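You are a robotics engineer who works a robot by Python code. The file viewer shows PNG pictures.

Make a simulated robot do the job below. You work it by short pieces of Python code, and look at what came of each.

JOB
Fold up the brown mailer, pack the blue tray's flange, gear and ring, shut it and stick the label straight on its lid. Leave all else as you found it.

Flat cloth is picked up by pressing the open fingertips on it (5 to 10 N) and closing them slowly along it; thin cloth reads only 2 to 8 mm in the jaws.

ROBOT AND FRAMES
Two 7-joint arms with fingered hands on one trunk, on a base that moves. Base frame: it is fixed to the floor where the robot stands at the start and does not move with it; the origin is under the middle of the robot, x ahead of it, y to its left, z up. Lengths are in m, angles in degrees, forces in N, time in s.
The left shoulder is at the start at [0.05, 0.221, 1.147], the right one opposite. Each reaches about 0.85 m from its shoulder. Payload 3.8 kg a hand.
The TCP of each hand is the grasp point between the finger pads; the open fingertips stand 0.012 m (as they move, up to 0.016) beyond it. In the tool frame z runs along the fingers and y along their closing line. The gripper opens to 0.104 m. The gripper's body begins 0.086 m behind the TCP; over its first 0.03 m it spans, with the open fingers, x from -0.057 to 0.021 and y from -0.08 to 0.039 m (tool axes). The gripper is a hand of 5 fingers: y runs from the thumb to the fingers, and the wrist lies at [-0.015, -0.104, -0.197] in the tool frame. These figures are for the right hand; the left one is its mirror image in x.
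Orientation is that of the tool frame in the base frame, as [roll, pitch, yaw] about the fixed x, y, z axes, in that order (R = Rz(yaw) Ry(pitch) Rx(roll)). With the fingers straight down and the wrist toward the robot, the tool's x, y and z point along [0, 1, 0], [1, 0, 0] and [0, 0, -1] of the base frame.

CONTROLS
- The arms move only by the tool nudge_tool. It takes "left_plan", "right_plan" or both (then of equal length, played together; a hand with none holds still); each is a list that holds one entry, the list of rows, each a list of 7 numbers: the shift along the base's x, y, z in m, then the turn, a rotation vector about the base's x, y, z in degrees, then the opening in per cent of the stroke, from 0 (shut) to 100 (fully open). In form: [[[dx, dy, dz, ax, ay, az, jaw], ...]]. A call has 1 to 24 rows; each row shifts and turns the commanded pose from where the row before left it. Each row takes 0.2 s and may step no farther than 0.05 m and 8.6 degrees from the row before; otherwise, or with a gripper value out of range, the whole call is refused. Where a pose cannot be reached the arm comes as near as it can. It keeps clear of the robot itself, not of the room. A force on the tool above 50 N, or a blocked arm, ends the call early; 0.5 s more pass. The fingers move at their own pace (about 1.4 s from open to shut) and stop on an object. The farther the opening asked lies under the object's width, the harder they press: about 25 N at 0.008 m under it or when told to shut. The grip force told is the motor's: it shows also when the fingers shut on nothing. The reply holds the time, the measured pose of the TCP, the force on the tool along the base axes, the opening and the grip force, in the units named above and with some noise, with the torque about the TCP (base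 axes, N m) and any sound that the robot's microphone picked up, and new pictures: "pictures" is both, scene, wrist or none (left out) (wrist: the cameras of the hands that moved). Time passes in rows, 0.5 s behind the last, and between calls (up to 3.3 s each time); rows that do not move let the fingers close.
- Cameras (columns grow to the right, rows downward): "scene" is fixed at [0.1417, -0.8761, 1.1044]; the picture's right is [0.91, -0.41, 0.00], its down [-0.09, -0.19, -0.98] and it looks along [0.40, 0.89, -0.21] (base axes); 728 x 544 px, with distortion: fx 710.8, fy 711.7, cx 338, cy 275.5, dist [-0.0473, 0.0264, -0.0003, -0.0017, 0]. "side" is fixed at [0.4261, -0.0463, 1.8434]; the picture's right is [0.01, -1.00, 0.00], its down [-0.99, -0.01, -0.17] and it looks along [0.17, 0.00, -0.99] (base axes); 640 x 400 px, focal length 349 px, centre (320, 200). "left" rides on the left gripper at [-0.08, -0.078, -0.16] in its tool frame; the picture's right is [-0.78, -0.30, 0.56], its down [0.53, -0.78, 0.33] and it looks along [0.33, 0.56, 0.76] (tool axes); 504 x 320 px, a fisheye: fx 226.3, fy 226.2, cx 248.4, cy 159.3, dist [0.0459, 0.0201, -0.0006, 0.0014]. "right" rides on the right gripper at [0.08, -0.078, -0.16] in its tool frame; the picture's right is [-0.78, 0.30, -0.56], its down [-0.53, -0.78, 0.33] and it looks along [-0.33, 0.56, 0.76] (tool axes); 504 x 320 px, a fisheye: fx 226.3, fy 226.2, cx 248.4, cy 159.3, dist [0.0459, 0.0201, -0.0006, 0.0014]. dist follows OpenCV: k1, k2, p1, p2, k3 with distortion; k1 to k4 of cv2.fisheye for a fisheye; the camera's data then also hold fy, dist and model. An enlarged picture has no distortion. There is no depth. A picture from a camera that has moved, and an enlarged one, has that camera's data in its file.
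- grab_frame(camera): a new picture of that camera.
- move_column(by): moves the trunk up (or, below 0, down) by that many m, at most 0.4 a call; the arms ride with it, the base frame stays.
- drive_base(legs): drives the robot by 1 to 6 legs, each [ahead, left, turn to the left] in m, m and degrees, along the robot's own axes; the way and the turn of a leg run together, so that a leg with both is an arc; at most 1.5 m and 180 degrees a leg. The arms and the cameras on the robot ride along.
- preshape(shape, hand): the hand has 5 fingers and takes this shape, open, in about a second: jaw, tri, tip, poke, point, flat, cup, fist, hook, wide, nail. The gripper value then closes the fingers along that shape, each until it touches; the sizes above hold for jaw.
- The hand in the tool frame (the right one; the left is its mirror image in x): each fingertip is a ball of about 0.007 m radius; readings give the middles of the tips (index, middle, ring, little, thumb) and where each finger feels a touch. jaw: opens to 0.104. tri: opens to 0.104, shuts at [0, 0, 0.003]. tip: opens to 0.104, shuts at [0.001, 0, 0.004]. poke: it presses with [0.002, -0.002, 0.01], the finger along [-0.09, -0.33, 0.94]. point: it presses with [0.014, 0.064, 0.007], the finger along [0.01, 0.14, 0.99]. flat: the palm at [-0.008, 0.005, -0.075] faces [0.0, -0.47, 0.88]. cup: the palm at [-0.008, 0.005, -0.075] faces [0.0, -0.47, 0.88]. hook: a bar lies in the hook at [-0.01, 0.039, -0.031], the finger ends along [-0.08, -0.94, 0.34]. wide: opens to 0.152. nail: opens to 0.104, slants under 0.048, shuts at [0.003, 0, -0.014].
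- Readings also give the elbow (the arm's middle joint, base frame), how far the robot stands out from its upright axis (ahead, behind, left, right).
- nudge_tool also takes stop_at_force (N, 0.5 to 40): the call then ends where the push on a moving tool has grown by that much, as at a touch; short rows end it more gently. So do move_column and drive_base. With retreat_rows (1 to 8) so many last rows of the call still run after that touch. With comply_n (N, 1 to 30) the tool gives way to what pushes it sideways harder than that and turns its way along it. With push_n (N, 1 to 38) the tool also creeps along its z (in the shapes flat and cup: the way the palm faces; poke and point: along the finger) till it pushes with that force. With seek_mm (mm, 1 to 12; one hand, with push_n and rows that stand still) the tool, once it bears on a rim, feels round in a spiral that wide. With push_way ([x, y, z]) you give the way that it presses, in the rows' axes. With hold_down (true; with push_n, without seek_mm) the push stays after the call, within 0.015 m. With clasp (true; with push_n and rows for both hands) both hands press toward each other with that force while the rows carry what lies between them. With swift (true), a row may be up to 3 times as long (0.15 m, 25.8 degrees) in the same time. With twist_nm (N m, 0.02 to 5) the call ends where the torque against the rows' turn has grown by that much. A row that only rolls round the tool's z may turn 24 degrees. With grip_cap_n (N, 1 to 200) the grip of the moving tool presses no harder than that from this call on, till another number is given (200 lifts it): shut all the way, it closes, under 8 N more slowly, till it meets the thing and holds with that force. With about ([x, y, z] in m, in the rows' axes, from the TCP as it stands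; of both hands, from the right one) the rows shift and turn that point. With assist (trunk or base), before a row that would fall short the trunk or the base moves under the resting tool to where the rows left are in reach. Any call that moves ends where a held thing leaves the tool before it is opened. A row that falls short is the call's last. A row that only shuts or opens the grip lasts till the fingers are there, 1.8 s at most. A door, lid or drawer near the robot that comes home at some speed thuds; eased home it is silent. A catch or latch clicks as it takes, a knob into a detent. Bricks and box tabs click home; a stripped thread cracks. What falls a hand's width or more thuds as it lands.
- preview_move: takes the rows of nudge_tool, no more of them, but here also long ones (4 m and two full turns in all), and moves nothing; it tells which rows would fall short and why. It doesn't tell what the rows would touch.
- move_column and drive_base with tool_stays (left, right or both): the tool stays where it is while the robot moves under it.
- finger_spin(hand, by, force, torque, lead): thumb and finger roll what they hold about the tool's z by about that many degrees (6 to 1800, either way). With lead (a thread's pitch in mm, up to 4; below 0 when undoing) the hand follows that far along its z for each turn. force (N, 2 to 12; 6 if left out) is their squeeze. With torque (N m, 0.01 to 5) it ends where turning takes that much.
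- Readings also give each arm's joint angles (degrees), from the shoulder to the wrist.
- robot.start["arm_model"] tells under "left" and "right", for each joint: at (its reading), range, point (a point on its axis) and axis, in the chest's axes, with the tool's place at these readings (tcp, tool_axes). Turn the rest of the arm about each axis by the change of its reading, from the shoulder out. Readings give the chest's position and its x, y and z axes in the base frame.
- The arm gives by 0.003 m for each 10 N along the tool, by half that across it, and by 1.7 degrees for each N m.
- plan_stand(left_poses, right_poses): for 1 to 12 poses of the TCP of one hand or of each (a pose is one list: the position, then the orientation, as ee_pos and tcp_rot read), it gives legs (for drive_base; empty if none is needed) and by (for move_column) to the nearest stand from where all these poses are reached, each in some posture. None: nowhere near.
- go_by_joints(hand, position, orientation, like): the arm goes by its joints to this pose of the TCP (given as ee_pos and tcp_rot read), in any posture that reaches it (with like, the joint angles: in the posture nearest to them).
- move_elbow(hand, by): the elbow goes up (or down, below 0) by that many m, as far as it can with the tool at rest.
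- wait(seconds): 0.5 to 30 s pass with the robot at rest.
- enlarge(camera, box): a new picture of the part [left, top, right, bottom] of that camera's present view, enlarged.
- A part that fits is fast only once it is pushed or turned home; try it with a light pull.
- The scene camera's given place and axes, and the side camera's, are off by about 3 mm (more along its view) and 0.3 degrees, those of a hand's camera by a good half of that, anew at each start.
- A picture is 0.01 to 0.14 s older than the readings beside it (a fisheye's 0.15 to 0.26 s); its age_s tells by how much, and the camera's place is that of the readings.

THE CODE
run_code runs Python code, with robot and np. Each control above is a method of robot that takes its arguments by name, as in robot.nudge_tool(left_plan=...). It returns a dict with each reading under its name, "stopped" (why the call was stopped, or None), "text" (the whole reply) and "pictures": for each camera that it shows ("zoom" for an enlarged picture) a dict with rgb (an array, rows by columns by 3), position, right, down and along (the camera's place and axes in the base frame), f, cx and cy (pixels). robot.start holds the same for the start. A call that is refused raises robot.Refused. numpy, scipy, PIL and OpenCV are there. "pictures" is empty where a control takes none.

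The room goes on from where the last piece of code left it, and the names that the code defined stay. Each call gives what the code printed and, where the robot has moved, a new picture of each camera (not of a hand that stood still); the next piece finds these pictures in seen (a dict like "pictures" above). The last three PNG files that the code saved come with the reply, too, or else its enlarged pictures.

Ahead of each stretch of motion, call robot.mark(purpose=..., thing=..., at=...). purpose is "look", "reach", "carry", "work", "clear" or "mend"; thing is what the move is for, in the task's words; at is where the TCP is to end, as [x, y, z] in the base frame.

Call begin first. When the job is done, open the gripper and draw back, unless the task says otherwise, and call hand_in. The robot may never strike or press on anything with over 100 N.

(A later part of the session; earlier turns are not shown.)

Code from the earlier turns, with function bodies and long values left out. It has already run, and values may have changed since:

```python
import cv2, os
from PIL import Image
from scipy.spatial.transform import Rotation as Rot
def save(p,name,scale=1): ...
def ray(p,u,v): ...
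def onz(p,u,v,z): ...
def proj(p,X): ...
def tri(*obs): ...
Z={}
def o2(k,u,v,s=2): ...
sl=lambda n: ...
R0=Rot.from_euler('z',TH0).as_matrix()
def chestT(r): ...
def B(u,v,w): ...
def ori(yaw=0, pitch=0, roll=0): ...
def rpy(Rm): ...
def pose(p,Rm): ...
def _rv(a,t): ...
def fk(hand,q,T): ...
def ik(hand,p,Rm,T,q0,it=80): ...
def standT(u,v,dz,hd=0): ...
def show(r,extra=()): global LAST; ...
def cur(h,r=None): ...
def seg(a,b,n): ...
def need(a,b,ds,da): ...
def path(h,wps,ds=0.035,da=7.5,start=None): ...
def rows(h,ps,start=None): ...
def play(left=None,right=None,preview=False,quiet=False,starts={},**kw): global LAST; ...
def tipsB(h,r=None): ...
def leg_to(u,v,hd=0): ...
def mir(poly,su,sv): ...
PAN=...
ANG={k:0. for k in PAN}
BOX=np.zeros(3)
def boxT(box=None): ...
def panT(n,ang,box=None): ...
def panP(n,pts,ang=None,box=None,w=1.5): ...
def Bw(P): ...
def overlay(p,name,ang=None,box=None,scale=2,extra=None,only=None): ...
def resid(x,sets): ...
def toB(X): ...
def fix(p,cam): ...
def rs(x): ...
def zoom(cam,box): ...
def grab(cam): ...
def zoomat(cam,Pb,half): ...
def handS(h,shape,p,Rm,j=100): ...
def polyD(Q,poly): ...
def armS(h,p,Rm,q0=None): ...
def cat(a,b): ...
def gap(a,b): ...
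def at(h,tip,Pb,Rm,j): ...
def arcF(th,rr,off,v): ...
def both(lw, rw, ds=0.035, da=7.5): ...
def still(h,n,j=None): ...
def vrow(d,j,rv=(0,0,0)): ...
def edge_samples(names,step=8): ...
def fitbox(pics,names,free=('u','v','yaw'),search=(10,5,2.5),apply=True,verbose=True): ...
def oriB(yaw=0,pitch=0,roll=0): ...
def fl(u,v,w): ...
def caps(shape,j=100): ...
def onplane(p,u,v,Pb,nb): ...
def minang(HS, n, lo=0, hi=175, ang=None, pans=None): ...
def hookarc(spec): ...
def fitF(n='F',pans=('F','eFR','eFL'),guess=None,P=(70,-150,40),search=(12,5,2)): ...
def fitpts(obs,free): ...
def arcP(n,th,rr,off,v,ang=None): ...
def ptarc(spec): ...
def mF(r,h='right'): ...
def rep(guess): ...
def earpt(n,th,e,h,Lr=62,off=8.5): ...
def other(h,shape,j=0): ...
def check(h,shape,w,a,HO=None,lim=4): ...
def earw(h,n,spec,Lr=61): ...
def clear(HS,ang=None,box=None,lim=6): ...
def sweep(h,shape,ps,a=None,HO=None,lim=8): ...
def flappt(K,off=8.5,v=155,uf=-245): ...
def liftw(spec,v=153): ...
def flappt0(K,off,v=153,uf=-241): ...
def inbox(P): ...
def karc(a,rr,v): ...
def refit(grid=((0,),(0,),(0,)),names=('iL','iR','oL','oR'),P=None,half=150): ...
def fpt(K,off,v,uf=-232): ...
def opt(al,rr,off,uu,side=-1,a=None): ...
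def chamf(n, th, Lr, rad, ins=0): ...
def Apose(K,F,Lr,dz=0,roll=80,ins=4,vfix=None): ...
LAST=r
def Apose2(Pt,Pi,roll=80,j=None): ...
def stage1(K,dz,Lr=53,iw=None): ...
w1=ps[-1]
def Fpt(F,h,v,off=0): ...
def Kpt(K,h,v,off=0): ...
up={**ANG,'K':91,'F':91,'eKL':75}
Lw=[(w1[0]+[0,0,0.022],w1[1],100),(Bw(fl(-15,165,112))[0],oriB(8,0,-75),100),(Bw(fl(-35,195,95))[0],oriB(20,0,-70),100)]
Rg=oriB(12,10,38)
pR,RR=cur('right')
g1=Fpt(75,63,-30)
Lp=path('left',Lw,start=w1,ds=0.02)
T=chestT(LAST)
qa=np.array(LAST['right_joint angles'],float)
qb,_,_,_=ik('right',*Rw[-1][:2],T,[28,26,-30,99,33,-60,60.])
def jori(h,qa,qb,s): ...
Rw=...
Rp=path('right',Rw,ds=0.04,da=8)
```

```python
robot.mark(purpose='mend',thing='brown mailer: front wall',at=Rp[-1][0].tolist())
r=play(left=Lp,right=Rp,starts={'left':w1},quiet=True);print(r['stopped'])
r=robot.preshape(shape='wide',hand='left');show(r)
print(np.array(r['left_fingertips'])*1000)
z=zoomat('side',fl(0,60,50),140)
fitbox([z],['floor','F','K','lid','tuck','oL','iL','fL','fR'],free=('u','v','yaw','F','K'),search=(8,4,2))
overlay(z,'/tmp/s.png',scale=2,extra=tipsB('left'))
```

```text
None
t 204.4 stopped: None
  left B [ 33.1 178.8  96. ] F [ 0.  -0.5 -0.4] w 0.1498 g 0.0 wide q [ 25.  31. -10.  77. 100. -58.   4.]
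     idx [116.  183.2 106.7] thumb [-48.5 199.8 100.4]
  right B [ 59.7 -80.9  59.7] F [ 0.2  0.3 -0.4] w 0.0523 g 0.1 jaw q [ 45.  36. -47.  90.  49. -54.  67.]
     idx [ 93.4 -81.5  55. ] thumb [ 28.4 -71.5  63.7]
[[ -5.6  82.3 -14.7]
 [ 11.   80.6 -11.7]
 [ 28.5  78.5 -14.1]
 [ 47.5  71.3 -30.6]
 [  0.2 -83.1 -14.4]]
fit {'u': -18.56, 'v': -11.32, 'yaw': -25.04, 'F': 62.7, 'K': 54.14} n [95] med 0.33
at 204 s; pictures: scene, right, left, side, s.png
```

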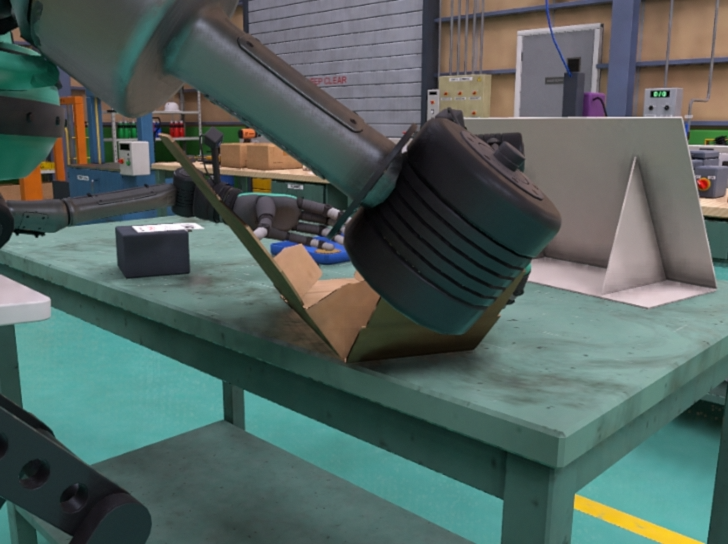

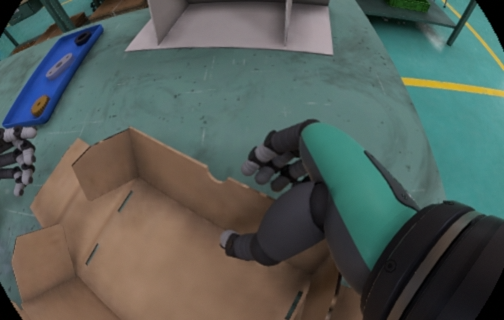

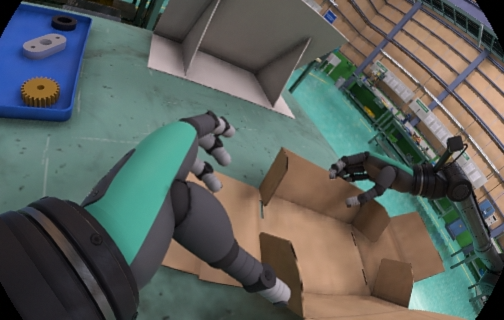

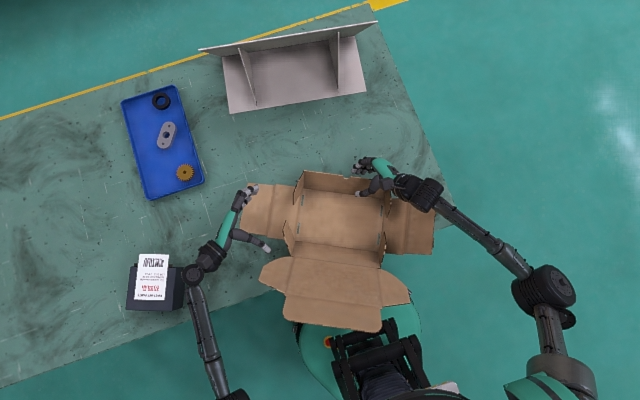

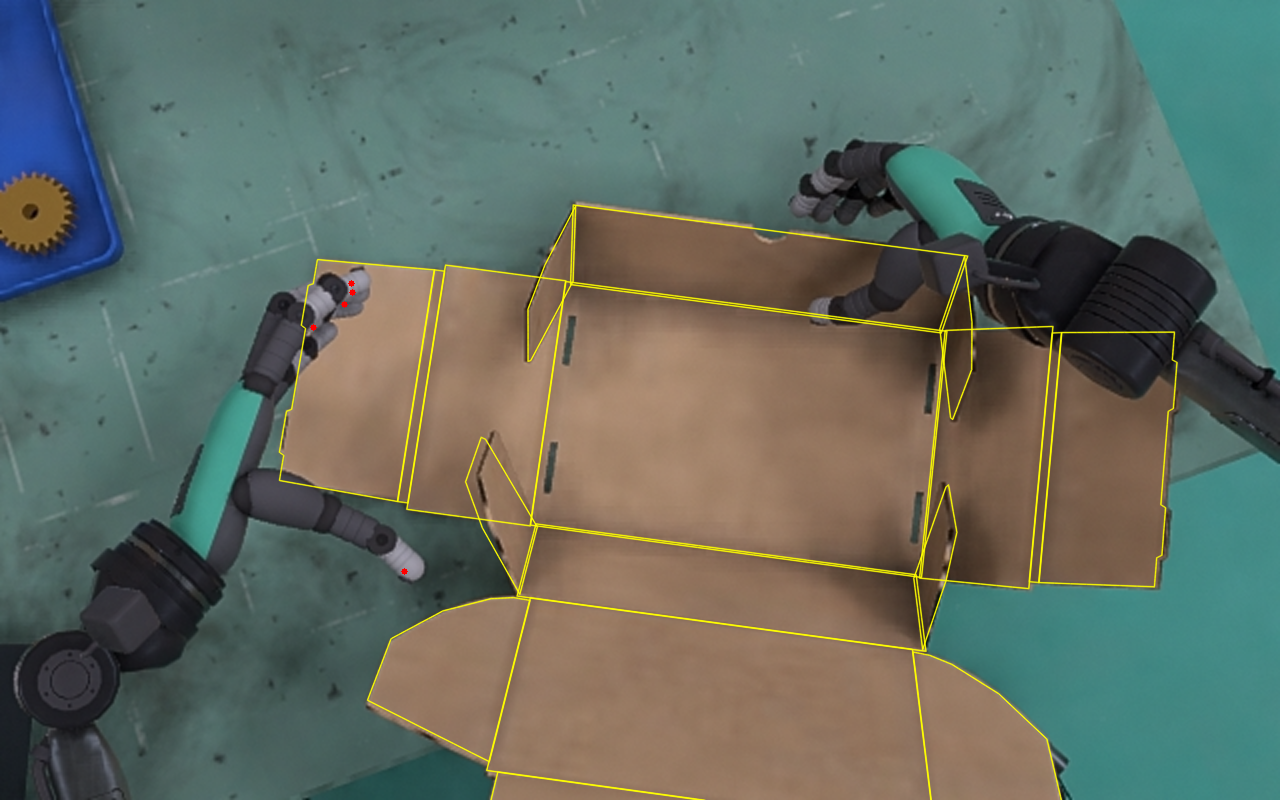

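```python
ANG['eKL']=63;ANG['eFL']=76
def earpose(K,e,Lr,h,rho,pitch=0,j=3,dyaw=0):
    a={**ANG,'K':K,'eKL':e};T=panT('eKL',a)
    P=panP('eKL',[(-77.5-h,118.3+Lr,1.5)],a)[0]
    dL=T[:3,:3]@np.array([0,1,0.]);dh=T[:3,:3]@np.array([-1,0,0.]);n=T[:3,:3]@np.array([0,0,1.])
    y=n;z=-dh*np.cos(np.radians(rho))-dL*np.sin(np.radians(rho))
    Rm=R0@np.c_[np.cross(y,z),y,z]@Rot.from_euler('x',pitch,degrees=True).as_matrix()
    return (Bw(P)[0]-Rm@np.array([0,0,0.003]),Rm,j)
b0=BOX.copy()
for bx in ([-18.6,-11.3,-25],[-25,0,0],[-25,20,10]):
    BOX[:]=bx
    for K,e,rho,pitch in ((54,70,30,-6),(91,80,30,-6),(91,80,30,-15),(91,80,0,-10)):
        w=earpose(K,e,55,57,rho,pitch)
        q,er,ea,pts=ik('left',*w[:2],chestT(LAST),[10,50,0,70,-60,-80,-30.],it=300)
        print(bx,K,rho,pitch,round(er*1000),round(ea),q.round(),toB(pts[5])[0].round())
BOX[:]=b0
print(LAST['trunk travel left (down, up)'])
z1=zoomat('right',toB(LAST['left_ee_pos'])[0],50)
```

```text
[-18.6, -11.3, -25] 54 30 -6 0 0 [  39.    5.    6.   76.   60. -111.  -85.] [  1. 301. 238.]
[-18.6, -11.3, -25] 91 30 -6 41 5 [  81.   -5.   89.    6.  -51. -109.  -90.] [103. 210. 238.]
[-18.6, -11.3, -25] 91 30 -15 37 6 [  81.   -4.  101.    9.  -55. -109.  -92.] [ 97. 241. 220.]
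[-18.6, -11.3, -25] 91 0 -10 0 0 [  54.    4.   -6.   50.   55. -107.  -91.] [ 68. 242. 237.]
[-25, 0, 0] 54 30 -6 0 0 [  14.   -2.   12.  113.   52. -103.  -65.] [-139.  291.  238.]
[-25, 0, 0] 91 30 -6 8 3 [  79.  -23.   95.   52.  -53. -115.  -96.] [ 54. 275. 203.]
[-25, 0, 0] 91 30 -15 0 0 [  91.  -23.  119.   63.  -67. -109. -106.] [ 23. 295. 193.]
[-25, 0, 0] 91 0 -10 0 0 [  28.   -2.    7.   93.   45. -107.  -68.] [-53. 266. 237.]
[-25, 20, 10] 54 30 -6 0 0 [   6.   -9.   15.  123.   44. -101.  -63.] [-188.  287.  238.]
[-25, 20, 10] 91 30 -6 0 0 [ 104.  -23.  135.   77.  -83.  -96. -108.] [ -9. 296. 212.]
[-25, 20, 10] 91 30 -15 0 0 [ 100.  -23.  132.   80.  -73. -102. -112.] [-29. 319. 193.]
[-25, 20, 10] 91 0 -10 0 0 [  24.  -18.   21.  104.   26. -113.  -74.] [-99. 277. 237.]
[-0.295, 0.162]
at 204 s; pictures: 396_zoom.png
```

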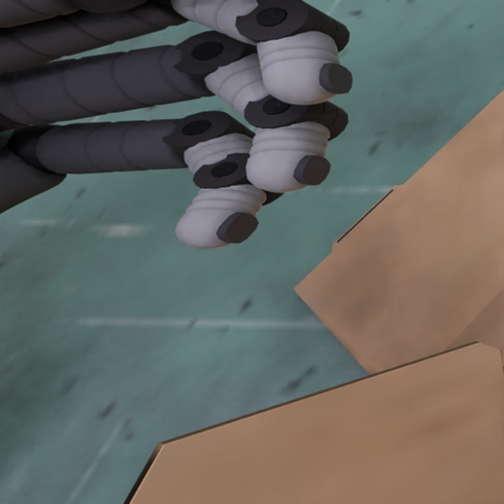

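```python
def Lhold(K=91,e=80,Lr=63,h=42.5,rho=12,pitch=-6,j=3,yaw=None,dz=0):
    a={**ANG,'K':K,'eKL':e};P=panP('eKL',[(-77.5-h,118.3+Lr,1.5)],a)[0]+[0,0,dz]
    Rm=oriB(-90+(90-e if yaw is None else yaw),pitch,-rho)
    return (Bw(P)[0]-Rm@np.array([0,0,0.003]),Rm,j)
def Rroll(s,t,pitch,uu=-8,j=100,roll=0):
    Rm=oriB(90,pitch,roll);return at('right',(-3,7+0.52*j,3.5),fl(uu,-121.5+s,78.7+t),Rm,j)
b0=BOX.copy()
for bx in ([-25,0,-12],[-25,0,-4],[-25,0,4],[-40,10,-6]):
    BOX[:]=bx;print(bx)
    for nm,w in (('L0',Lhold(54,63)),('L1',Lhold())):
        q,er,ea,pts=ik('left',*w[:2],chestT(LAST),[10,50,0,70,60,-80,-30.],it=300);print('  ',nm,round(er*1000),round(ea),q.round(),(R0.T@w[1][:,2]).round(2))
    q=np.array([-15,54,9,103,126,-61,-84.])
    for s,t,pt in ((-8.5,62,-40),(49.5,38.4,-15),(62,8.5,0),(51,-33,0),(14,-55,0)):
        w=Rroll(s,t,pt);q,er,ea,pts=ik('right',*w[:2],chestT(LAST),q,it=300);print('   R',s,t,round(er*1000),round(ea),q.round())
    w=(Bw(Fpt(91,62,-30))[0],oriB(12,4,38),5);A,q,e=armS('right',*w[:2]);print('   RF',round(e*1000),q.round(),{k:x for k,x in clear(cat(handS('right','jaw',*w),A),up,lim=30).items() if not k.startswith('F:')})
BOX[:]=b0
```

```text
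[-25, 0, -12]
   L0 0 0 [ 36.  28. -18.  86.  77. -93. -48.] [-0.17 -0.15 -0.97]
   L1 0 0 [ 51.  18. -27.  58.  76. -99. -70.] [-0.21 -0.09 -0.97]
   R -8.5 62 0 0 [ 18.  48. -16.  93. 124. -67. -80.]
   R 49.5 38.4 0 0 [ 39.  50. -36. 101.  98. -65. -51.]
   R 62 8.5 0 0 [ 49.  46. -47. 100.  85. -73. -39.]
   R 51 -33 0 0 [ 45.  47. -48.  98.  84. -69. -44.]
   R 14 -55 0 0 [ 41.  51. -46.  98.  87. -67. -50.]
   RF 0 [ 46.  36. -49.  91.  55. -48.  52.] {'eFR:palm': 27.4, 'fR:wrist': 19.6, 'fR:fore': 29.7}
[-25, 0, -4]
   L0 0 0 [ 28.  31. -16.  97.  75. -87. -38.] [-0.15 -0.18 -0.97]
   L1 0 0 [ 43.  22. -24.  72.  76. -94. -59.] [-0.2  -0.12 -0.97]
   R -8.5 62 0 0 [ 31.  43. -22.  78. 123. -80. -84.]
   R 49.5 38.4 0 0 [ 44.  45. -37.  91. 101. -74. -61.]
   R 62 8.5 0 0 [ 52.  42. -47.  92.  88. -78. -50.]
   R 51 -33 0 0 [ 49.  42. -48.  90.  88. -74. -55.]
   R 14 -55 0 0 [ 46.  45. -46.  88.  90. -74. -61.]
   RF 0 [ 49.  33. -50.  83.  66. -49.  37.] {'eFR:palm': 27.4, 'fR:wrist': 23.8, 'fR:fore': 16.9}
[-25, 0, 4]
   L0 0 0 [ 21.  33. -14. 107.  71. -82. -28.] [-0.13 -0.19 -0.97]
   L1 0 0 [ 36.  25. -21.  84.  75. -90. -50.] [-0.18 -0.15 -0.97]
   R -8.5 62 0 0 [ 45.  36. -27.  60. 121. -92. -89.]
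   R 49.5 38.4 0 0 [ 51.  39. -39.  79. 103. -83. -70.]
   R 62 8.5 0 0 [ 56.  37. -48.  83.  91. -83. -61.]
   R 51 -33 0 0 [ 53.  37. -48.  80.  90. -80. -66.]
   R 14 -55 0 0 [ 51.  39. -47.  76.  91. -80. -72.]
   RF 0 [ 53.  29. -51.  76.  75. -52.  23.] {'eFR:palm': 27.4, 'fR:wrist': 29.0, 'fR:fore': 4.2}
[-40, 10, -6]
   L0 0 0 [ 27.  32. -15.  98.  77. -89. -40.] [-0.16 -0.17 -0.97]
   L1 0 0 [ 42.  23. -23.  74.  77. -96. -60.] [-0.2  -0.12 -0.97]
   R -8.5 62 0 0 [ 24.  46. -19.  87. 124. -74. -82.]
   R 49.5 38.4 0 0 [ 41.  47. -37.  98. 100. -70. -56.]
   R 62 8.5 0 0 [ 50.  44. -47.  98.  87. -76. -45.]
   R 51 -33 0 0 [ 46.  44. -48.  96.  86. -72. -49.]
   R 14 -55 0 0 [ 43.  48. -46.  95.  89. -71. -56.]
   RF 0 [ 47.  34. -51.  89.  61. -49.  45.] {'eFR:palm': 27.4, 'fR:wrist': 21.6, 'fR:fore': 23.3}
at 204 s; pictures: none, as the robot has not moved
```

```python
b0=BOX.copy();p0,Ra=cur('right');ps=[]
HL=other('left','jaw',100)
for s in np.linspace(0,1,7)[1:]:
    BOX[:]=b0+(np.array([-28,0,-9])-b0)*s
    F_=69.5+(78-69.5)*s
    ps.append((Bw(Fpt(F_,62.5,-30))[0]+[0,0,0.0005],oriB(12-4*s,10,38),0))
print(clear(HL,{**ANG,'F':78},lim=25),inbox(toB(p0)));bT=BOX.copy();BOX[:]=b0
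robot.mark(purpose='work',thing='brown mailer: front wall',at=ps[-1][0].tolist())
r=play(right=[(p0,Ra,0)]+ps+[ps[-1]],grip_cap_n=14);wR=ps[-1]
BOX[:]=bT;ANG['F']=78
z=zoomat('side',fl(0,20,50),150);Z['c']=z
best=None
refit([np.arange(-15,16,3),np.arange(-15,16,3),np.arange(-12,13,1.5)],['floor','K','lid','tuck','oL','iL','fL','fR'],150)
fitbox([Z['c']],['floor','F','K','lid','tuck','oL','iL','fL','fR'],free=('u','v','yaw','F','K'),search=(10,4,2))
overlay(Z['c'],'/tmp/s.png',scale=2,extra=tipsB('right'))
```

```text
{} [[ 99.2823 -66.2048  59.7   ]]
t 208.2 stopped: None
  left B [ 32.9 178.9  96. ] F [0.  0.  0.5] w 0.152 g 0.0 wide q [ 25.  31. -10.  77. 100. -58.   4.]
     idx [115.9 183.3 106.7] thumb [-48.8 201.  100.8]
  right B [ 55.8 -44.   63.7] F [-0.1  0.9  0.3] w 0.0 g 13.7 jaw q [ 49.  32. -49.  84.  59. -54.  50.]
     idx [ 60.7 -38.8  61.2] thumb [ 46.5 -42.   62.5]
  * right_touch [[0.0047, 0.0003, 0.0043], [-0.0089, -0.0016, 0.0022], None, None, [-0.002, -0.0045, 0.0026]]
  * right joints allow a turn about the tool's z of [100.0, -80.0]
Traceback (most recent call last):
  File "code92", line 13, in <module>
    refit([np.arange(-15,16,3),np.arange(-15,16,3),np.arange(-12,13,1.5)],['floor','K','lid','tuck','oL','iL','fL','fR'],150)
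    ~~~~~^^^^^^^^^^^^^^^^^^^^^^^^^^^^^^^^^^^^^^^^^^^^^^^^^^^^^^^^^^^^^^^^^^^^^^^^^^^^^^^^^^^^^^^^^^^^^^^^^^^^^^^^^^^^^^^^^^^^
  File "code65", line 8, in refit
    Z['c']=zoomat('side',fl(-20,0,50) if P is None else P,half);b0=BOX.copy();best=None
           ~~~~~~^^^^^^^^^^^^^^^^^^^^^^^^^^^^^^^^^^^^^^^^^^^^^^
  File "code16", line 18, in zoomat
    p=grab(cam);c=proj(p,Bw(Pb))[0];H,Wd=p['rgb'].shape[:2];hy=half*H/Wd if cam in('side','scene') else half
                         ~~^^^^
  File "code14", line 30, in Bw
    def Bw(P): return O+np.atleast_2d(P)@R0.T/1000
                        ~~~~~~~~~~~~~~~~^~~~~
ValueError: matmul: Input operand 1 has a mismatch in its core dimension 0, with gufunc signature (n?,k),(k,m?)->(n?,m?) (size 3 is different from 1)
at 208 s; pictures: scene, right, side, 399_zoom.png
```

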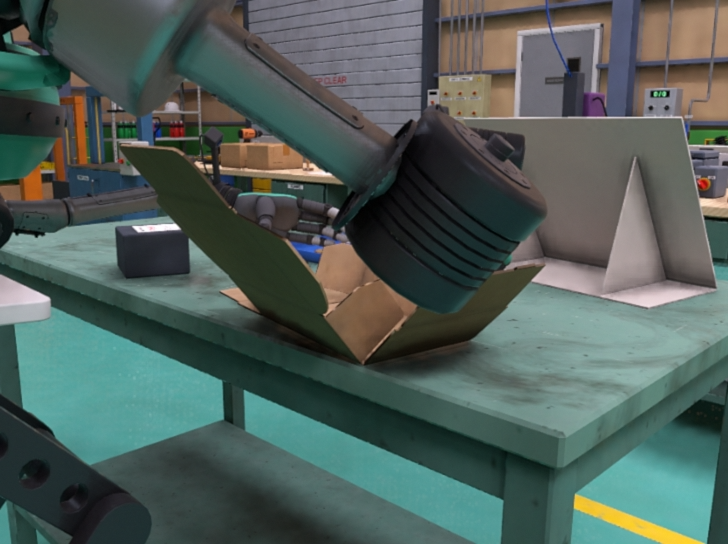

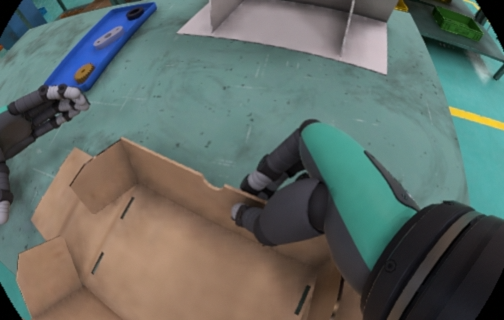

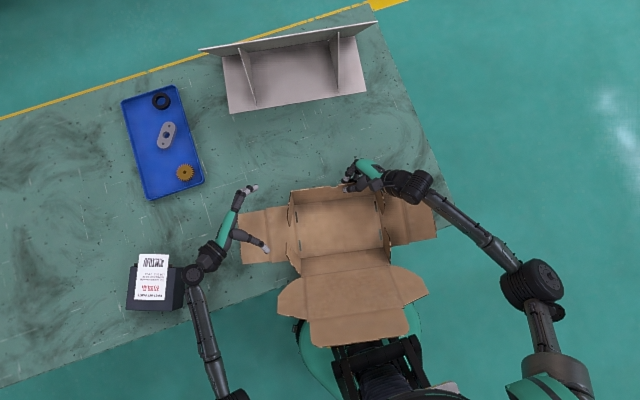

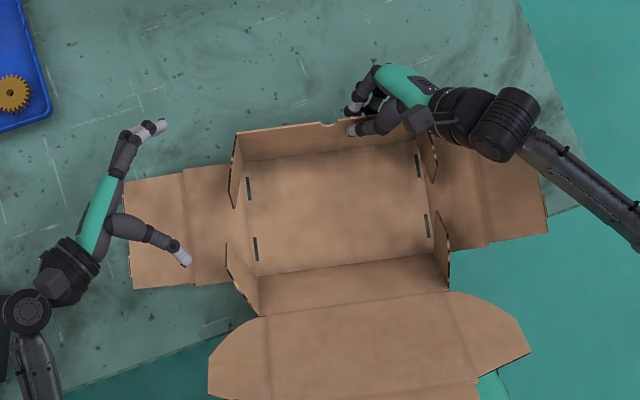

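```python
ANG['F']=68
refit([np.arange(-30,12,3),np.arange(-15,16,3),np.arange(-6,7,1.5)],['floor','K','lid','oL','iL','fL','fR'],half=160)
fitbox([Z['c']],['floor','F','K','lid','tuck','oL','iL','fL','fR'],free=('u','v','yaw','F','K'),search=(10,4,2))
overlay(Z['c'],'/tmp/s.png',scale=2,extra=tipsB('right'))
print(inbox(tipsB('right')).round(1), panP('floor',PAN['floor'][3]).round())
overlay(grab('right'),'/tmp/r.png',scale=2)
```

```text
fit {'u': -39.0, 'v': -4.38, 'yaw': -10.78} n [78] med 0.96
fit {'u': -32.53, 'v': 0.69, 'yaw': -9.43, 'F': 70.9, 'K': 50.05} n [118] med 0.39
[[ 98.5 -23.7  61.2]
 [ 97.3 -36.8  54.8]
 [ 94.9 -51.3  46. ]
 [ 99.8 -69.8  47.3]
 [ 85.  -29.2  62.5]] [[  64.  108.    2.]
 [  24. -132.    2.]
 [-129. -106.    2.]
 [ -89.  133.    2.]]
at 208 s; pictures: s.png, r.png
```

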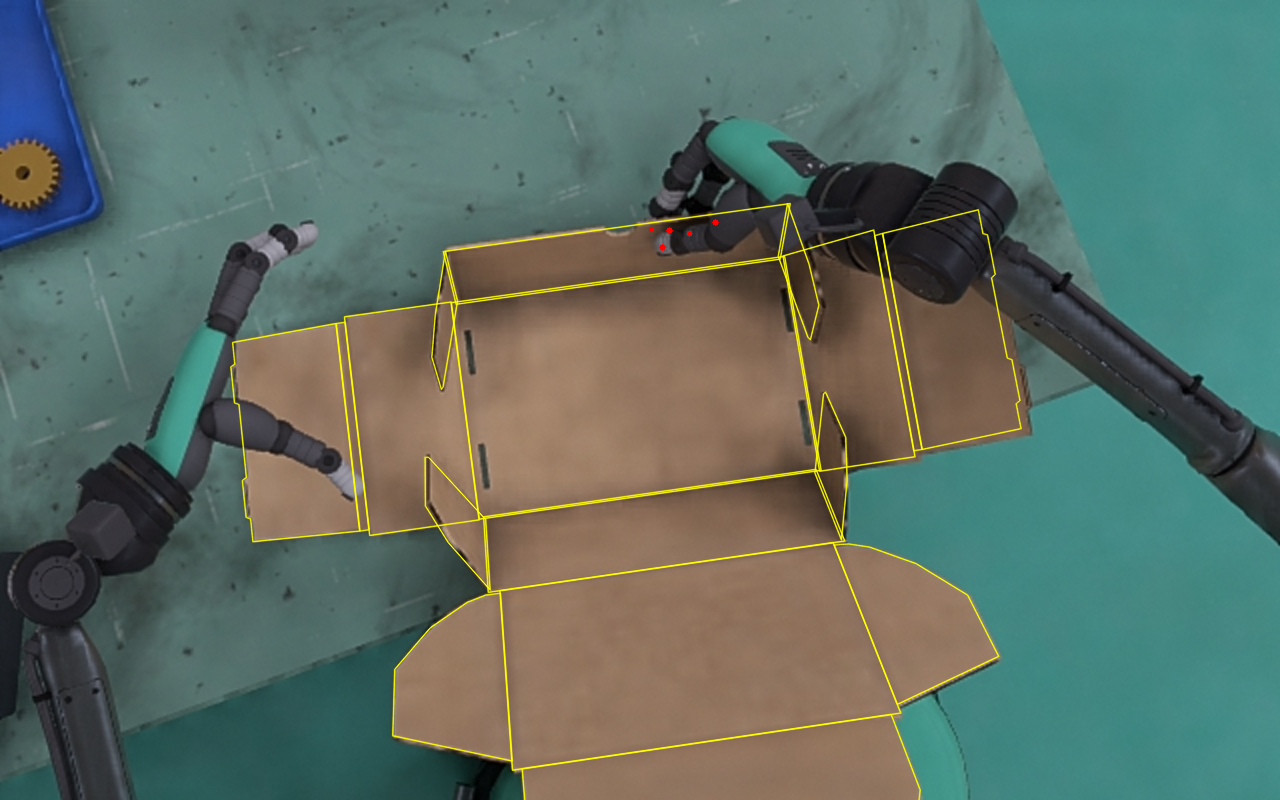

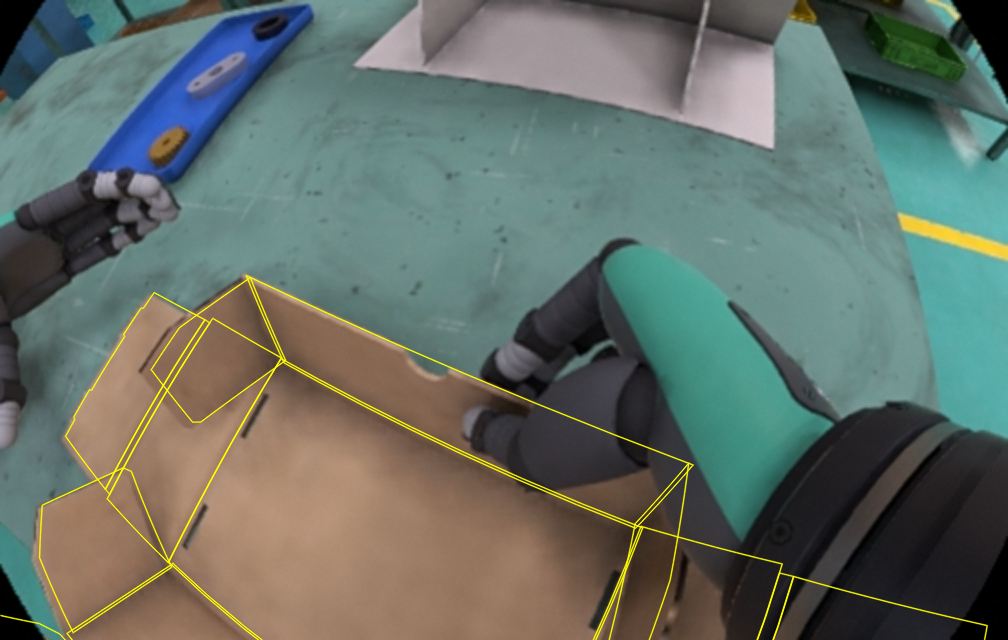

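```python
p0,Ra=cur('right');d=R0@(fl(-16,0,0)-fl(0,0,0))/1000
Rb=oriB(9,6,38)
ps=[(p0,Ra,0)]*3+seg((p0,Ra,0),(p0+d,Rb,0),5)+[(p0+d,Rb,0)]*3
robot.mark(purpose='work',thing='brown mailer: front wall',at=(p0+d).tolist())
r=play(right=ps,push_n=9,push_way=[0,0,-1],hold_down=True,grip_cap_n=22)
print(mF(r),inbox(tipsB('right')).round(1))
robot.mark(purpose='reach',thing='brown mailer: back-left ear',at=Bw(fl(-55,150,70))[0].tolist())
r=robot.preshape(shape='tip',hand='left');show(r)
ANG['F']=88
z=zoomat('side',fl(0,20,50),130)
fitbox([z],['floor','F','K','lid','tuck','oL','iL','fL','fR'],free=('u','v','yaw','F','K'),search=(10,4,2))
overlay(z,'/tmp/s.png',scale=2,extra=tipsB('right'))
overlay(grab('right'),'/tmp/r.png',scale=2);overlay(grab('left'),'/tmp/l.png',scale=2)
```

```text
t 210.7 stopped: None
  left B [ 32.4 178.8  96.3] F [-0.5  0.5  0.2] w 0.152 g 0.0 wide q [ 25.  31. -10.  77. 100. -58.   4.]
     idx [115.4 183.2 107.1] thumb [-49.2 200.9 100.9]
  right B [ 42.7 -42.4  62.6] F [ 3.6 -0.9 10.4] w 0.0 g 21.4 jaw q [ 46.  34. -48.  90.  55. -50.  52.]
     idx [ 47.1 -34.8  63.3] thumb [ 34.  -40.2  62.9]
  * left_mean force [0.16, -0.11, -0.09]
  * right_mean force [3.67, 0.37, 10.14]
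  * right_still pressing with 9
  * right_touch [[0.0069, -0.0002, 0.0049], [-0.0098, -0.0017, 0.0015], [-0.028, -0.0047, 0.0], None, [0.0012, -0.0044, 0.0013]]
  * right joints allow a turn about the tool's z of [110.0, -90.0]
[ 3.6  -0.79 10.14] [[ 84.4 -21.9  63.3]
 [ 83.8 -36.5  54.9]
 [ 83.3 -51.6  44.7]
 [ 88.3 -70.1  46. ]
 [ 72.4 -29.4  62.9]]
t 211.6 stopped: None
  left B [ 32.4 178.8  96.4] F [-0.7  0.8 -0.3] w 0.1031 g 0.0 tip q [ 25.  31. -10.  77. 100. -58.   4.]
     idx [ 89.8 170.2  96.2] thumb [-27.  182.3  96.4]
  right B [ 42.7 -42.4  62.6] F [ 3.4 -1.1  9.8] w 0.0 g 21.9 jaw q [ 46.  34. -48.  90.  55. -50.  52.]
     idx [ 47.1 -34.8  63.3] thumb [ 34.  -40.2  62.9]
  * right_still pressing with 9
  * right_touch [[0.0072, 0.0007, 0.0054], [-0.0094, -0.003, 0.0023], [-0.0273, -0.0054, 0.001], None, [0.001, -0.0036, 0.0017]]
fit {'u': -34.14, 'v': 0.37, 'yaw': -8.92, 'F': 84.55, 'K': 51.33} n [86] med 0.2
at 212 s; pictures: scene, right, left, side, s.png, r.png, l.png
```

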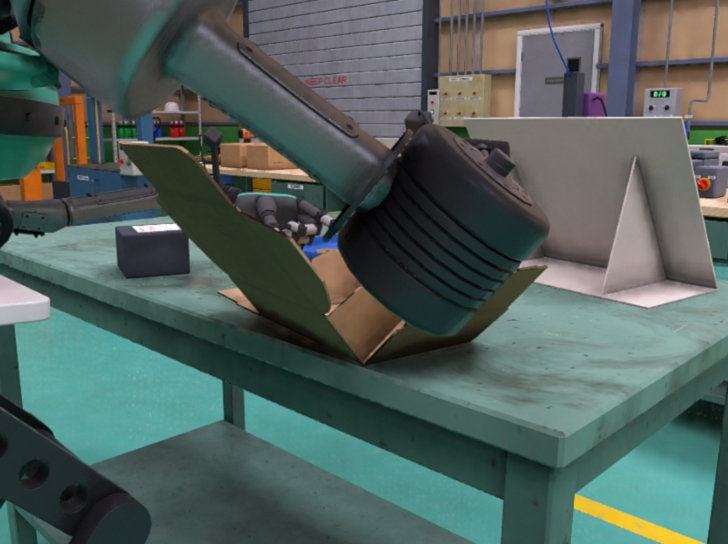

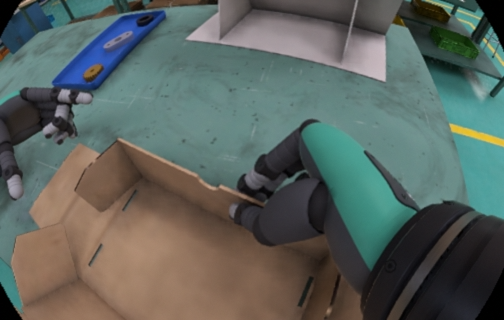

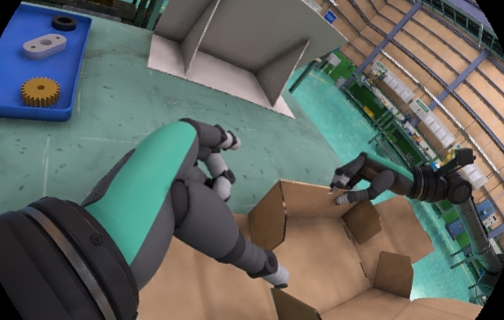

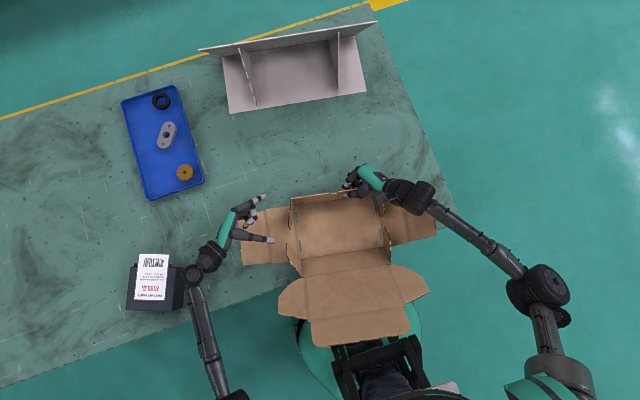

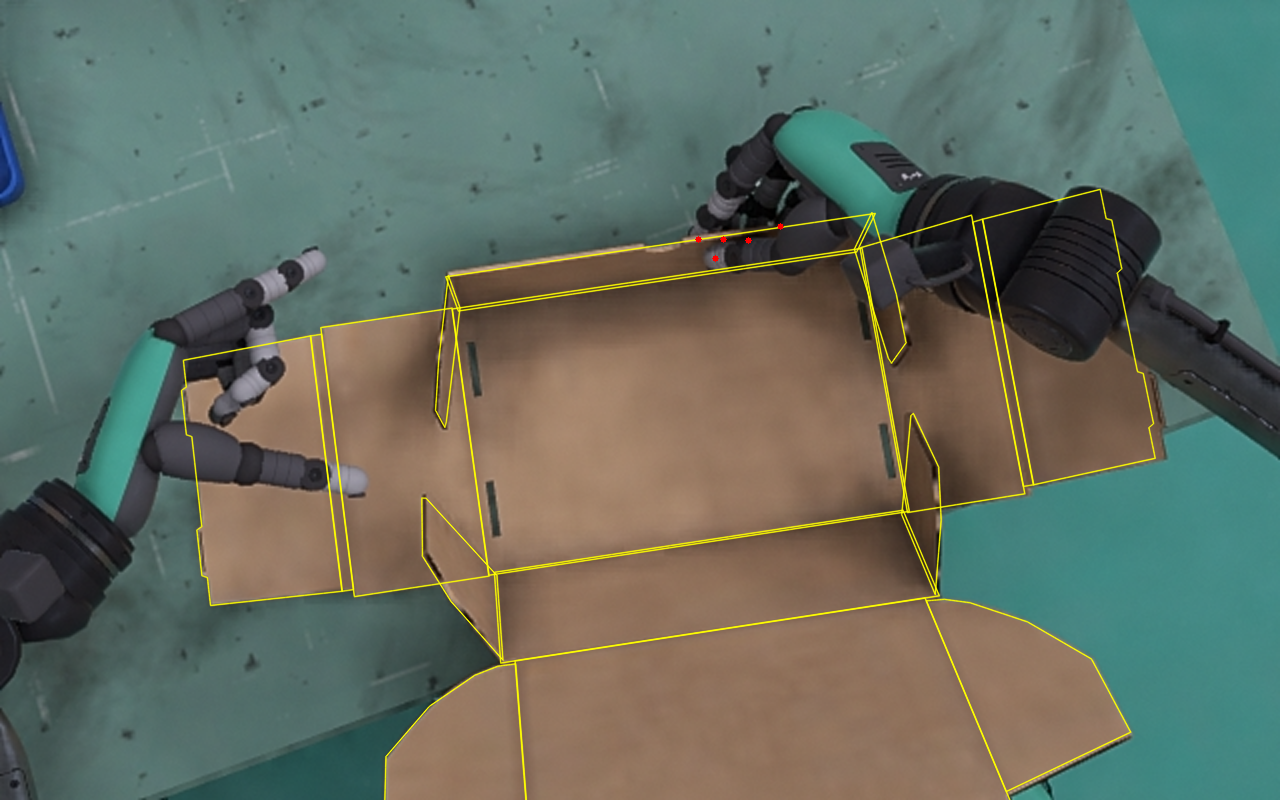

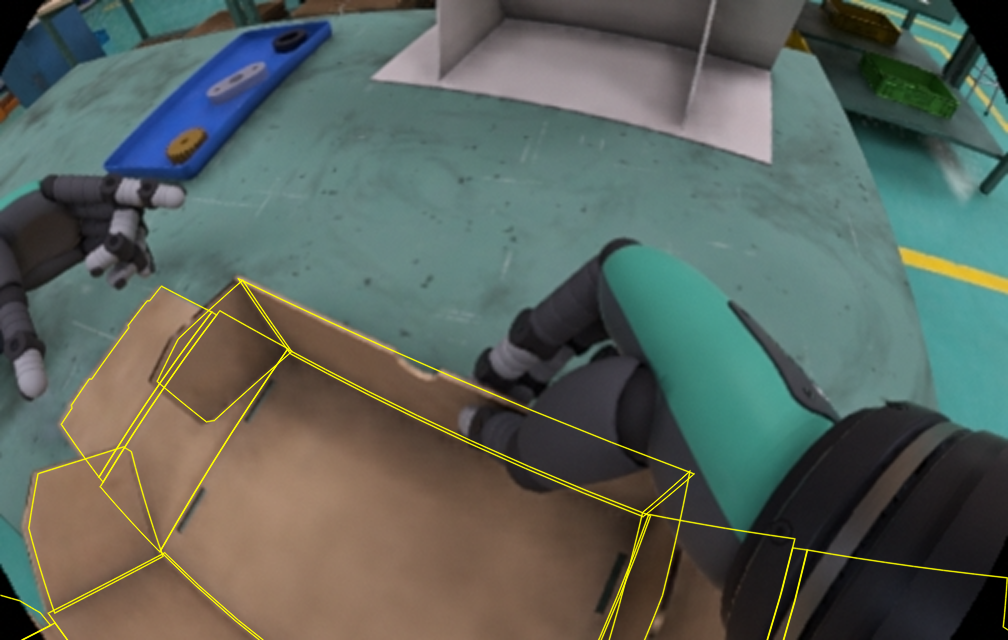

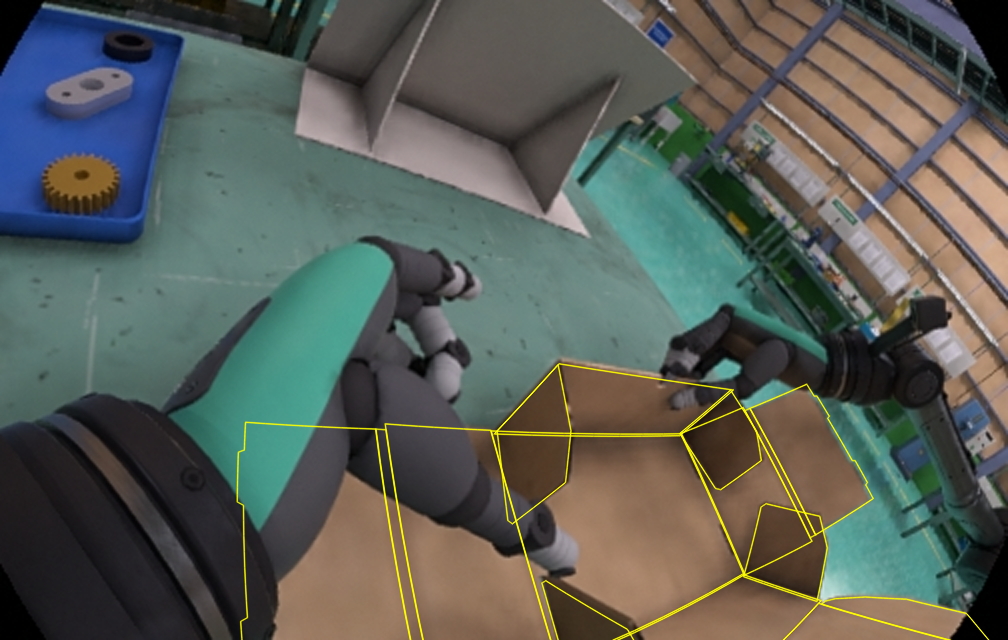

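```python
ANG['F']=85.5;ANG['oR']=43
pL,RL=cur('left');print((np.array(LAST['left_fingertips'])*1000).round(1))
def drawcaps(z,name,h,shape,j,scale=2):
    im=cv2.resize(z['rgb'],None,fx=scale,fy=scale,interpolation=cv2.INTER_CUBIC).copy();p,Rm=cur(h)
    for n,a,b,rr in caps(shape,j):
        X=np.array([a,b],float)*([-1,1,1] if h=='left' else 1);uv=((proj(z,p+X@Rm.T/1000)+0.5)*scale-0.5).astype(int)
        if n in('mid','ring','lit','idx','th','fin'): cv2.line(im,tuple(uv[0].tolist()),tuple(uv[1].tolist()),{'mid':(255,0,0),'ring':(0,255,0),'lit':(0,128,255)}.get(n,(255,255,0)),2)
    Image.fromarray(im).save(name)
Pc=toB(pL+RL@np.array([0.02,0.01,-0.035]))[0]
za=zoomat('side',Pc,28);drawcaps(za,'/tmp/a.png','left','tip',100)
zb=zoomat('right',Pc,32);drawcaps(zb,'/tmp/b.png','left','tip',100)
zc=zoomat('side',fl(-40,130,50),45);overlay(zc,'/tmp/c.png',scale=2,only=['floor','K','eKL','eFL','F'])
```

```text
[[ -0.7  57.9   3.3]
 [  9.1  -3.5 -43.5]
 [ 25.1  -6.3 -53.3]
 [ 36.1  -9.2 -55.3]
 [ -0.9 -59.5   1.7]]
at 212 s; pictures: a.png, b.png, c.png
```

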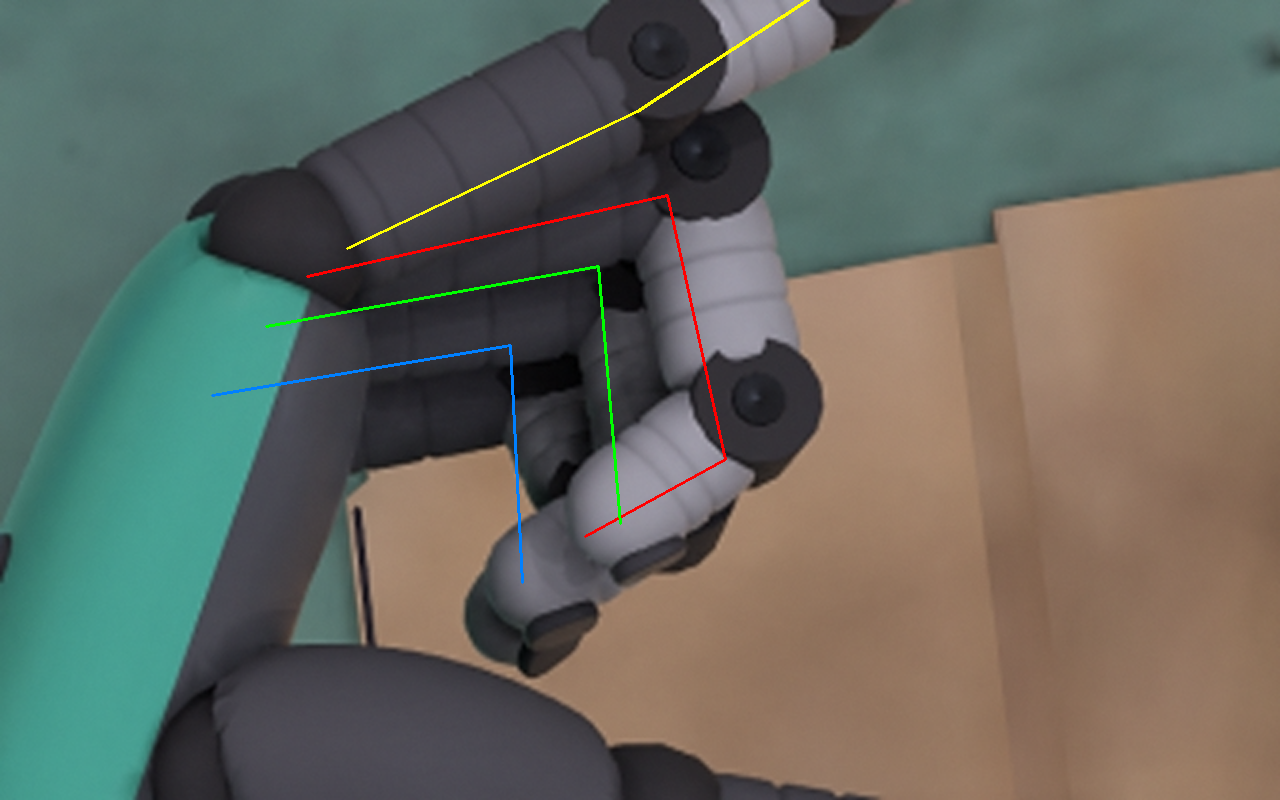

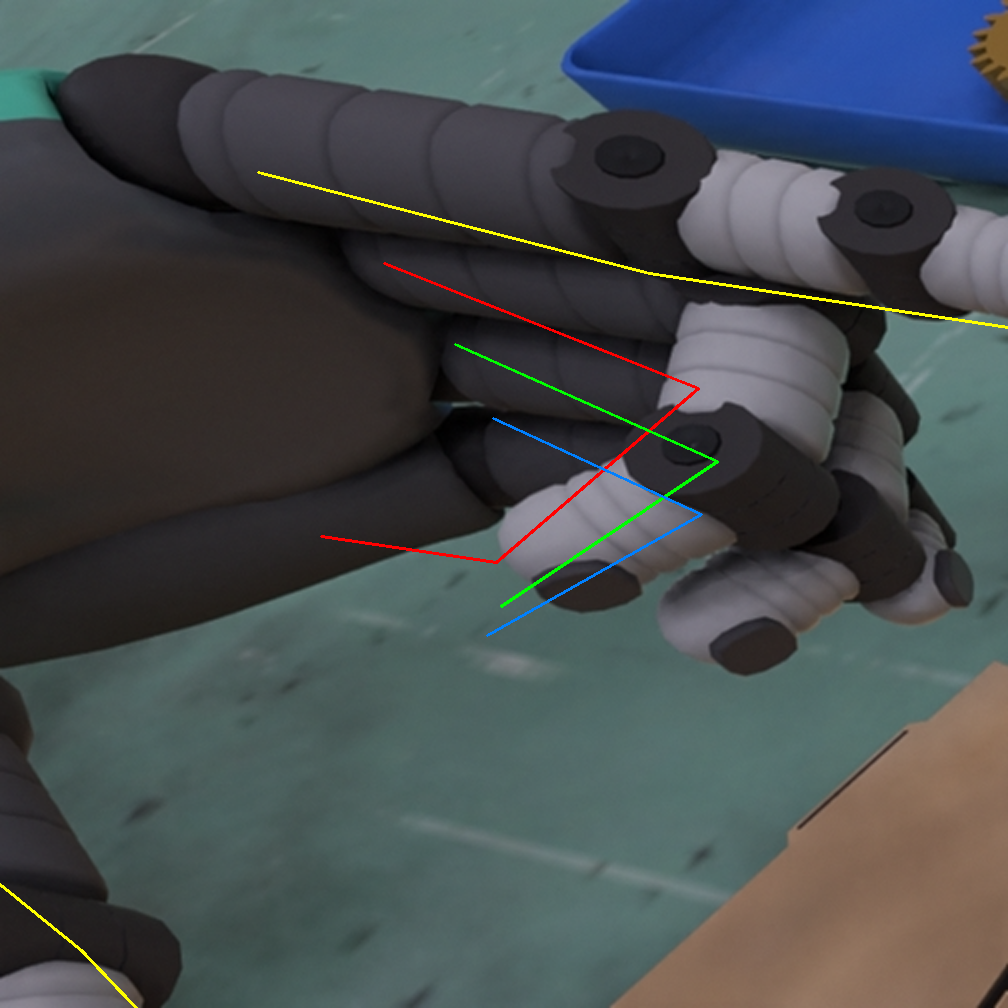

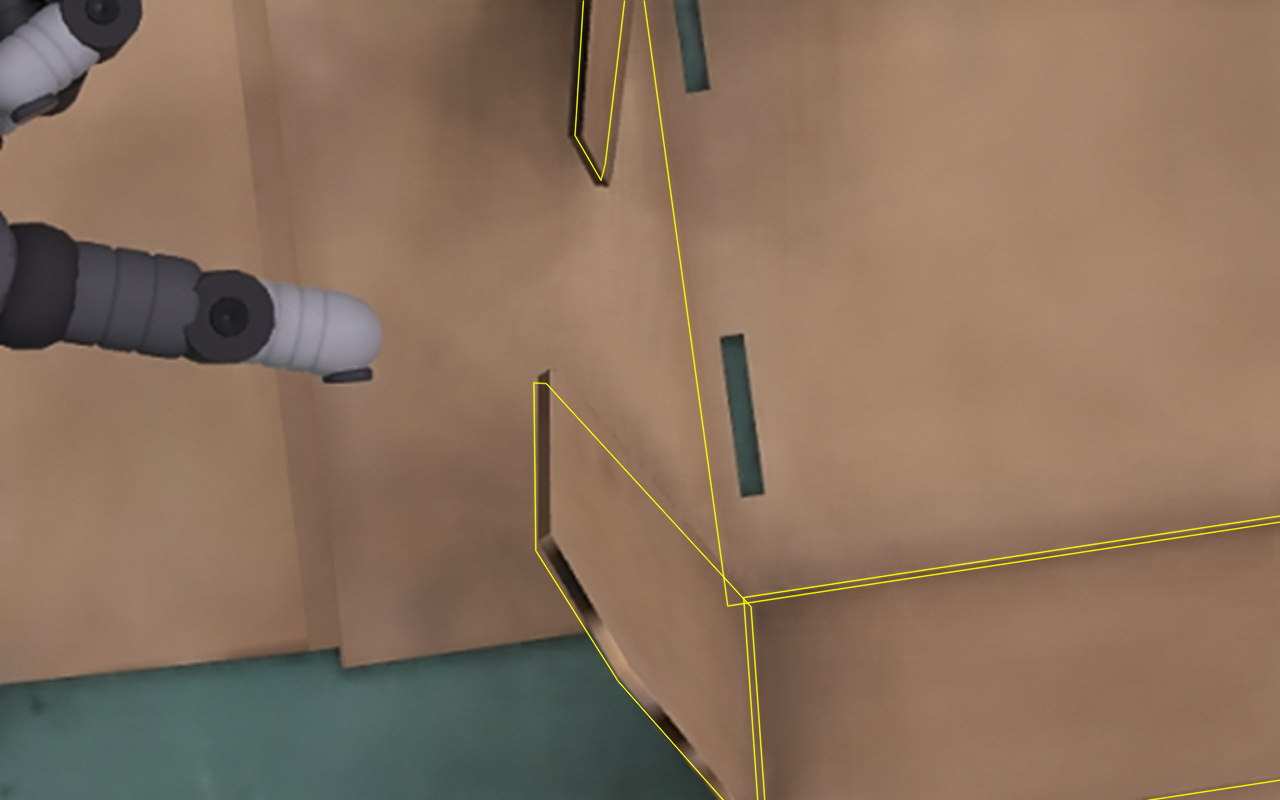

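```python
ANG['eKL']=65;ANG['K']=52
_c1=caps
def caps(shape,j=100):
    C=_c1(shape,j)
    if shape in('tip','nail','point'):
        C=[c for c in C if c[0] not in('mid','ring','lit')]+[('mid',(-9,33,-72),(-10,36,-26),8),('mid',(-10,36,-26),(-10,7,-25),7.5),('mid',(-10,7,-25),(-9,-3.5,-43.5),7.3),('ring',(-26,28,-75),(-27,31,-34),8),('ring',(-27,31,-34),(-27,3,-35),7.5),('lit',(-43,24,-80),(-41,25,-44),8),('lit',(-41,25,-44),(-39,0,-44),7.5)]
    return C
HH=39.5
w0=Lhold(52,65,63,HH,rho=4,pitch=-15,j=32,yaw=20)
T=chestT(LAST);qa=np.array(LAST['left_joint angles'],float);qb=ik('left',*w0[:2],T,[33,28,-18,90,77,-90,-45.])[0];print(qb.round())
back=lambda w,d:(w[0]-w[1][:,2]*d/1000,w[1],w[2])
Lw=[(Bw(fl(-45,185,125))[0],jori('left',qa,qb,0.5),60),back(w0,42),w0]
Lp=path('left',Lw,ds=0.02,da=8);HR=other('right','jaw',0)
sweep('left','tip',Lp,HO=HR,lim=10)
arc=[];angs=[]
for K,e,rho,pt,yw in ((58,65,5,-13,20),(64,65,6,-11,20),(70,65,8,-9,19),(76,66,10,-7,18),(81,66,11,-6,16),(85,67,12,-5,14),(88,68,12,-4,12),(90,70,12,-3,10),(90.5,75,12,-3,6),(91,80,12,-3,3)):
    arc.append(Lhold(K,e,63,HH,rho,pt,0,yw));angs.append({**ANG,'K':K,'eKL':e,'eFL':76 if e<=70 else e+8})
for w,a in zip(arc,angs):
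    c=check('left','tip',w,a,HO=HR,lim=4);print(round(a['K']),{k:v for k,v in c[0].items() if k not in('eKL:idx','eKL:th')},c[1:], {k:v for k,v in clear(HR,a,lim=20).items() if k[0] in 'flt'})
```

```text
[ 26.  30. -13.  95.  82. -86. -57.]
rows 15 near {} gap (179, 'th', 'mid', 14) ikerr 0 q [ 29.  38. -21.  95.  90. -79. -56.]
58 {} ((173, 'th', 'mid'), 0, [32, 37, -23, 92, 88, -80, -55]) {}
64 {} ((167, 'th', 'mid'), 0, [35, 36, -25, 90, 87, -82, -55]) {}
70 {} ((162, 'th', 'mid'), 0, [39, 34, -28, 85, 87, -84, -55]) {}
76 {} ((155, 'th', 'mid'), 0, [42, 32, -30, 81, 86, -86, -55]) {}
81 {} ((152, 'th', 'mid'), 0, [45, 31, -32, 76, 86, -88, -57]) {}
85 {} ((148, 'th', 'mid'), 0, [47, 29, -33, 72, 86, -90, -59]) {}
88 {'eFL:ring': 0.4, 'eFL:lit': -0.2, 'eKL:mid': 3.9} ((145, 'th', 'mid'), 0, [49, 28, -35, 70, 85, -91, -61]) {}
90 {'eFL:ring': -2.3, 'eFL:lit': -2.7, 'eKL:mid': 3.8} ((140, 'fin', 'ring'), 0, [50, 27, -36, 68, 84, -93, -62]) {}
90 {'eFL:ring': -3.9, 'eFL:lit': -3.6, 'eFL:mid': 3.3, 'eKL:mid': 3.7} ((133, 'fin', 'ring'), 0, [52, 25, -37, 65, 84, -95, -66]) {}
91 {'eFL:ring': -4.9, 'eFL:lit': -4.6, 'eFL:mid': 1.8, 'eKL:mid': 3.5} ((127, 'fin', 'ring'), 0, [54, 23, -38, 62, 84, -96, -69]) {}
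at 212 s; pictures: none, as the robot has not moved
```

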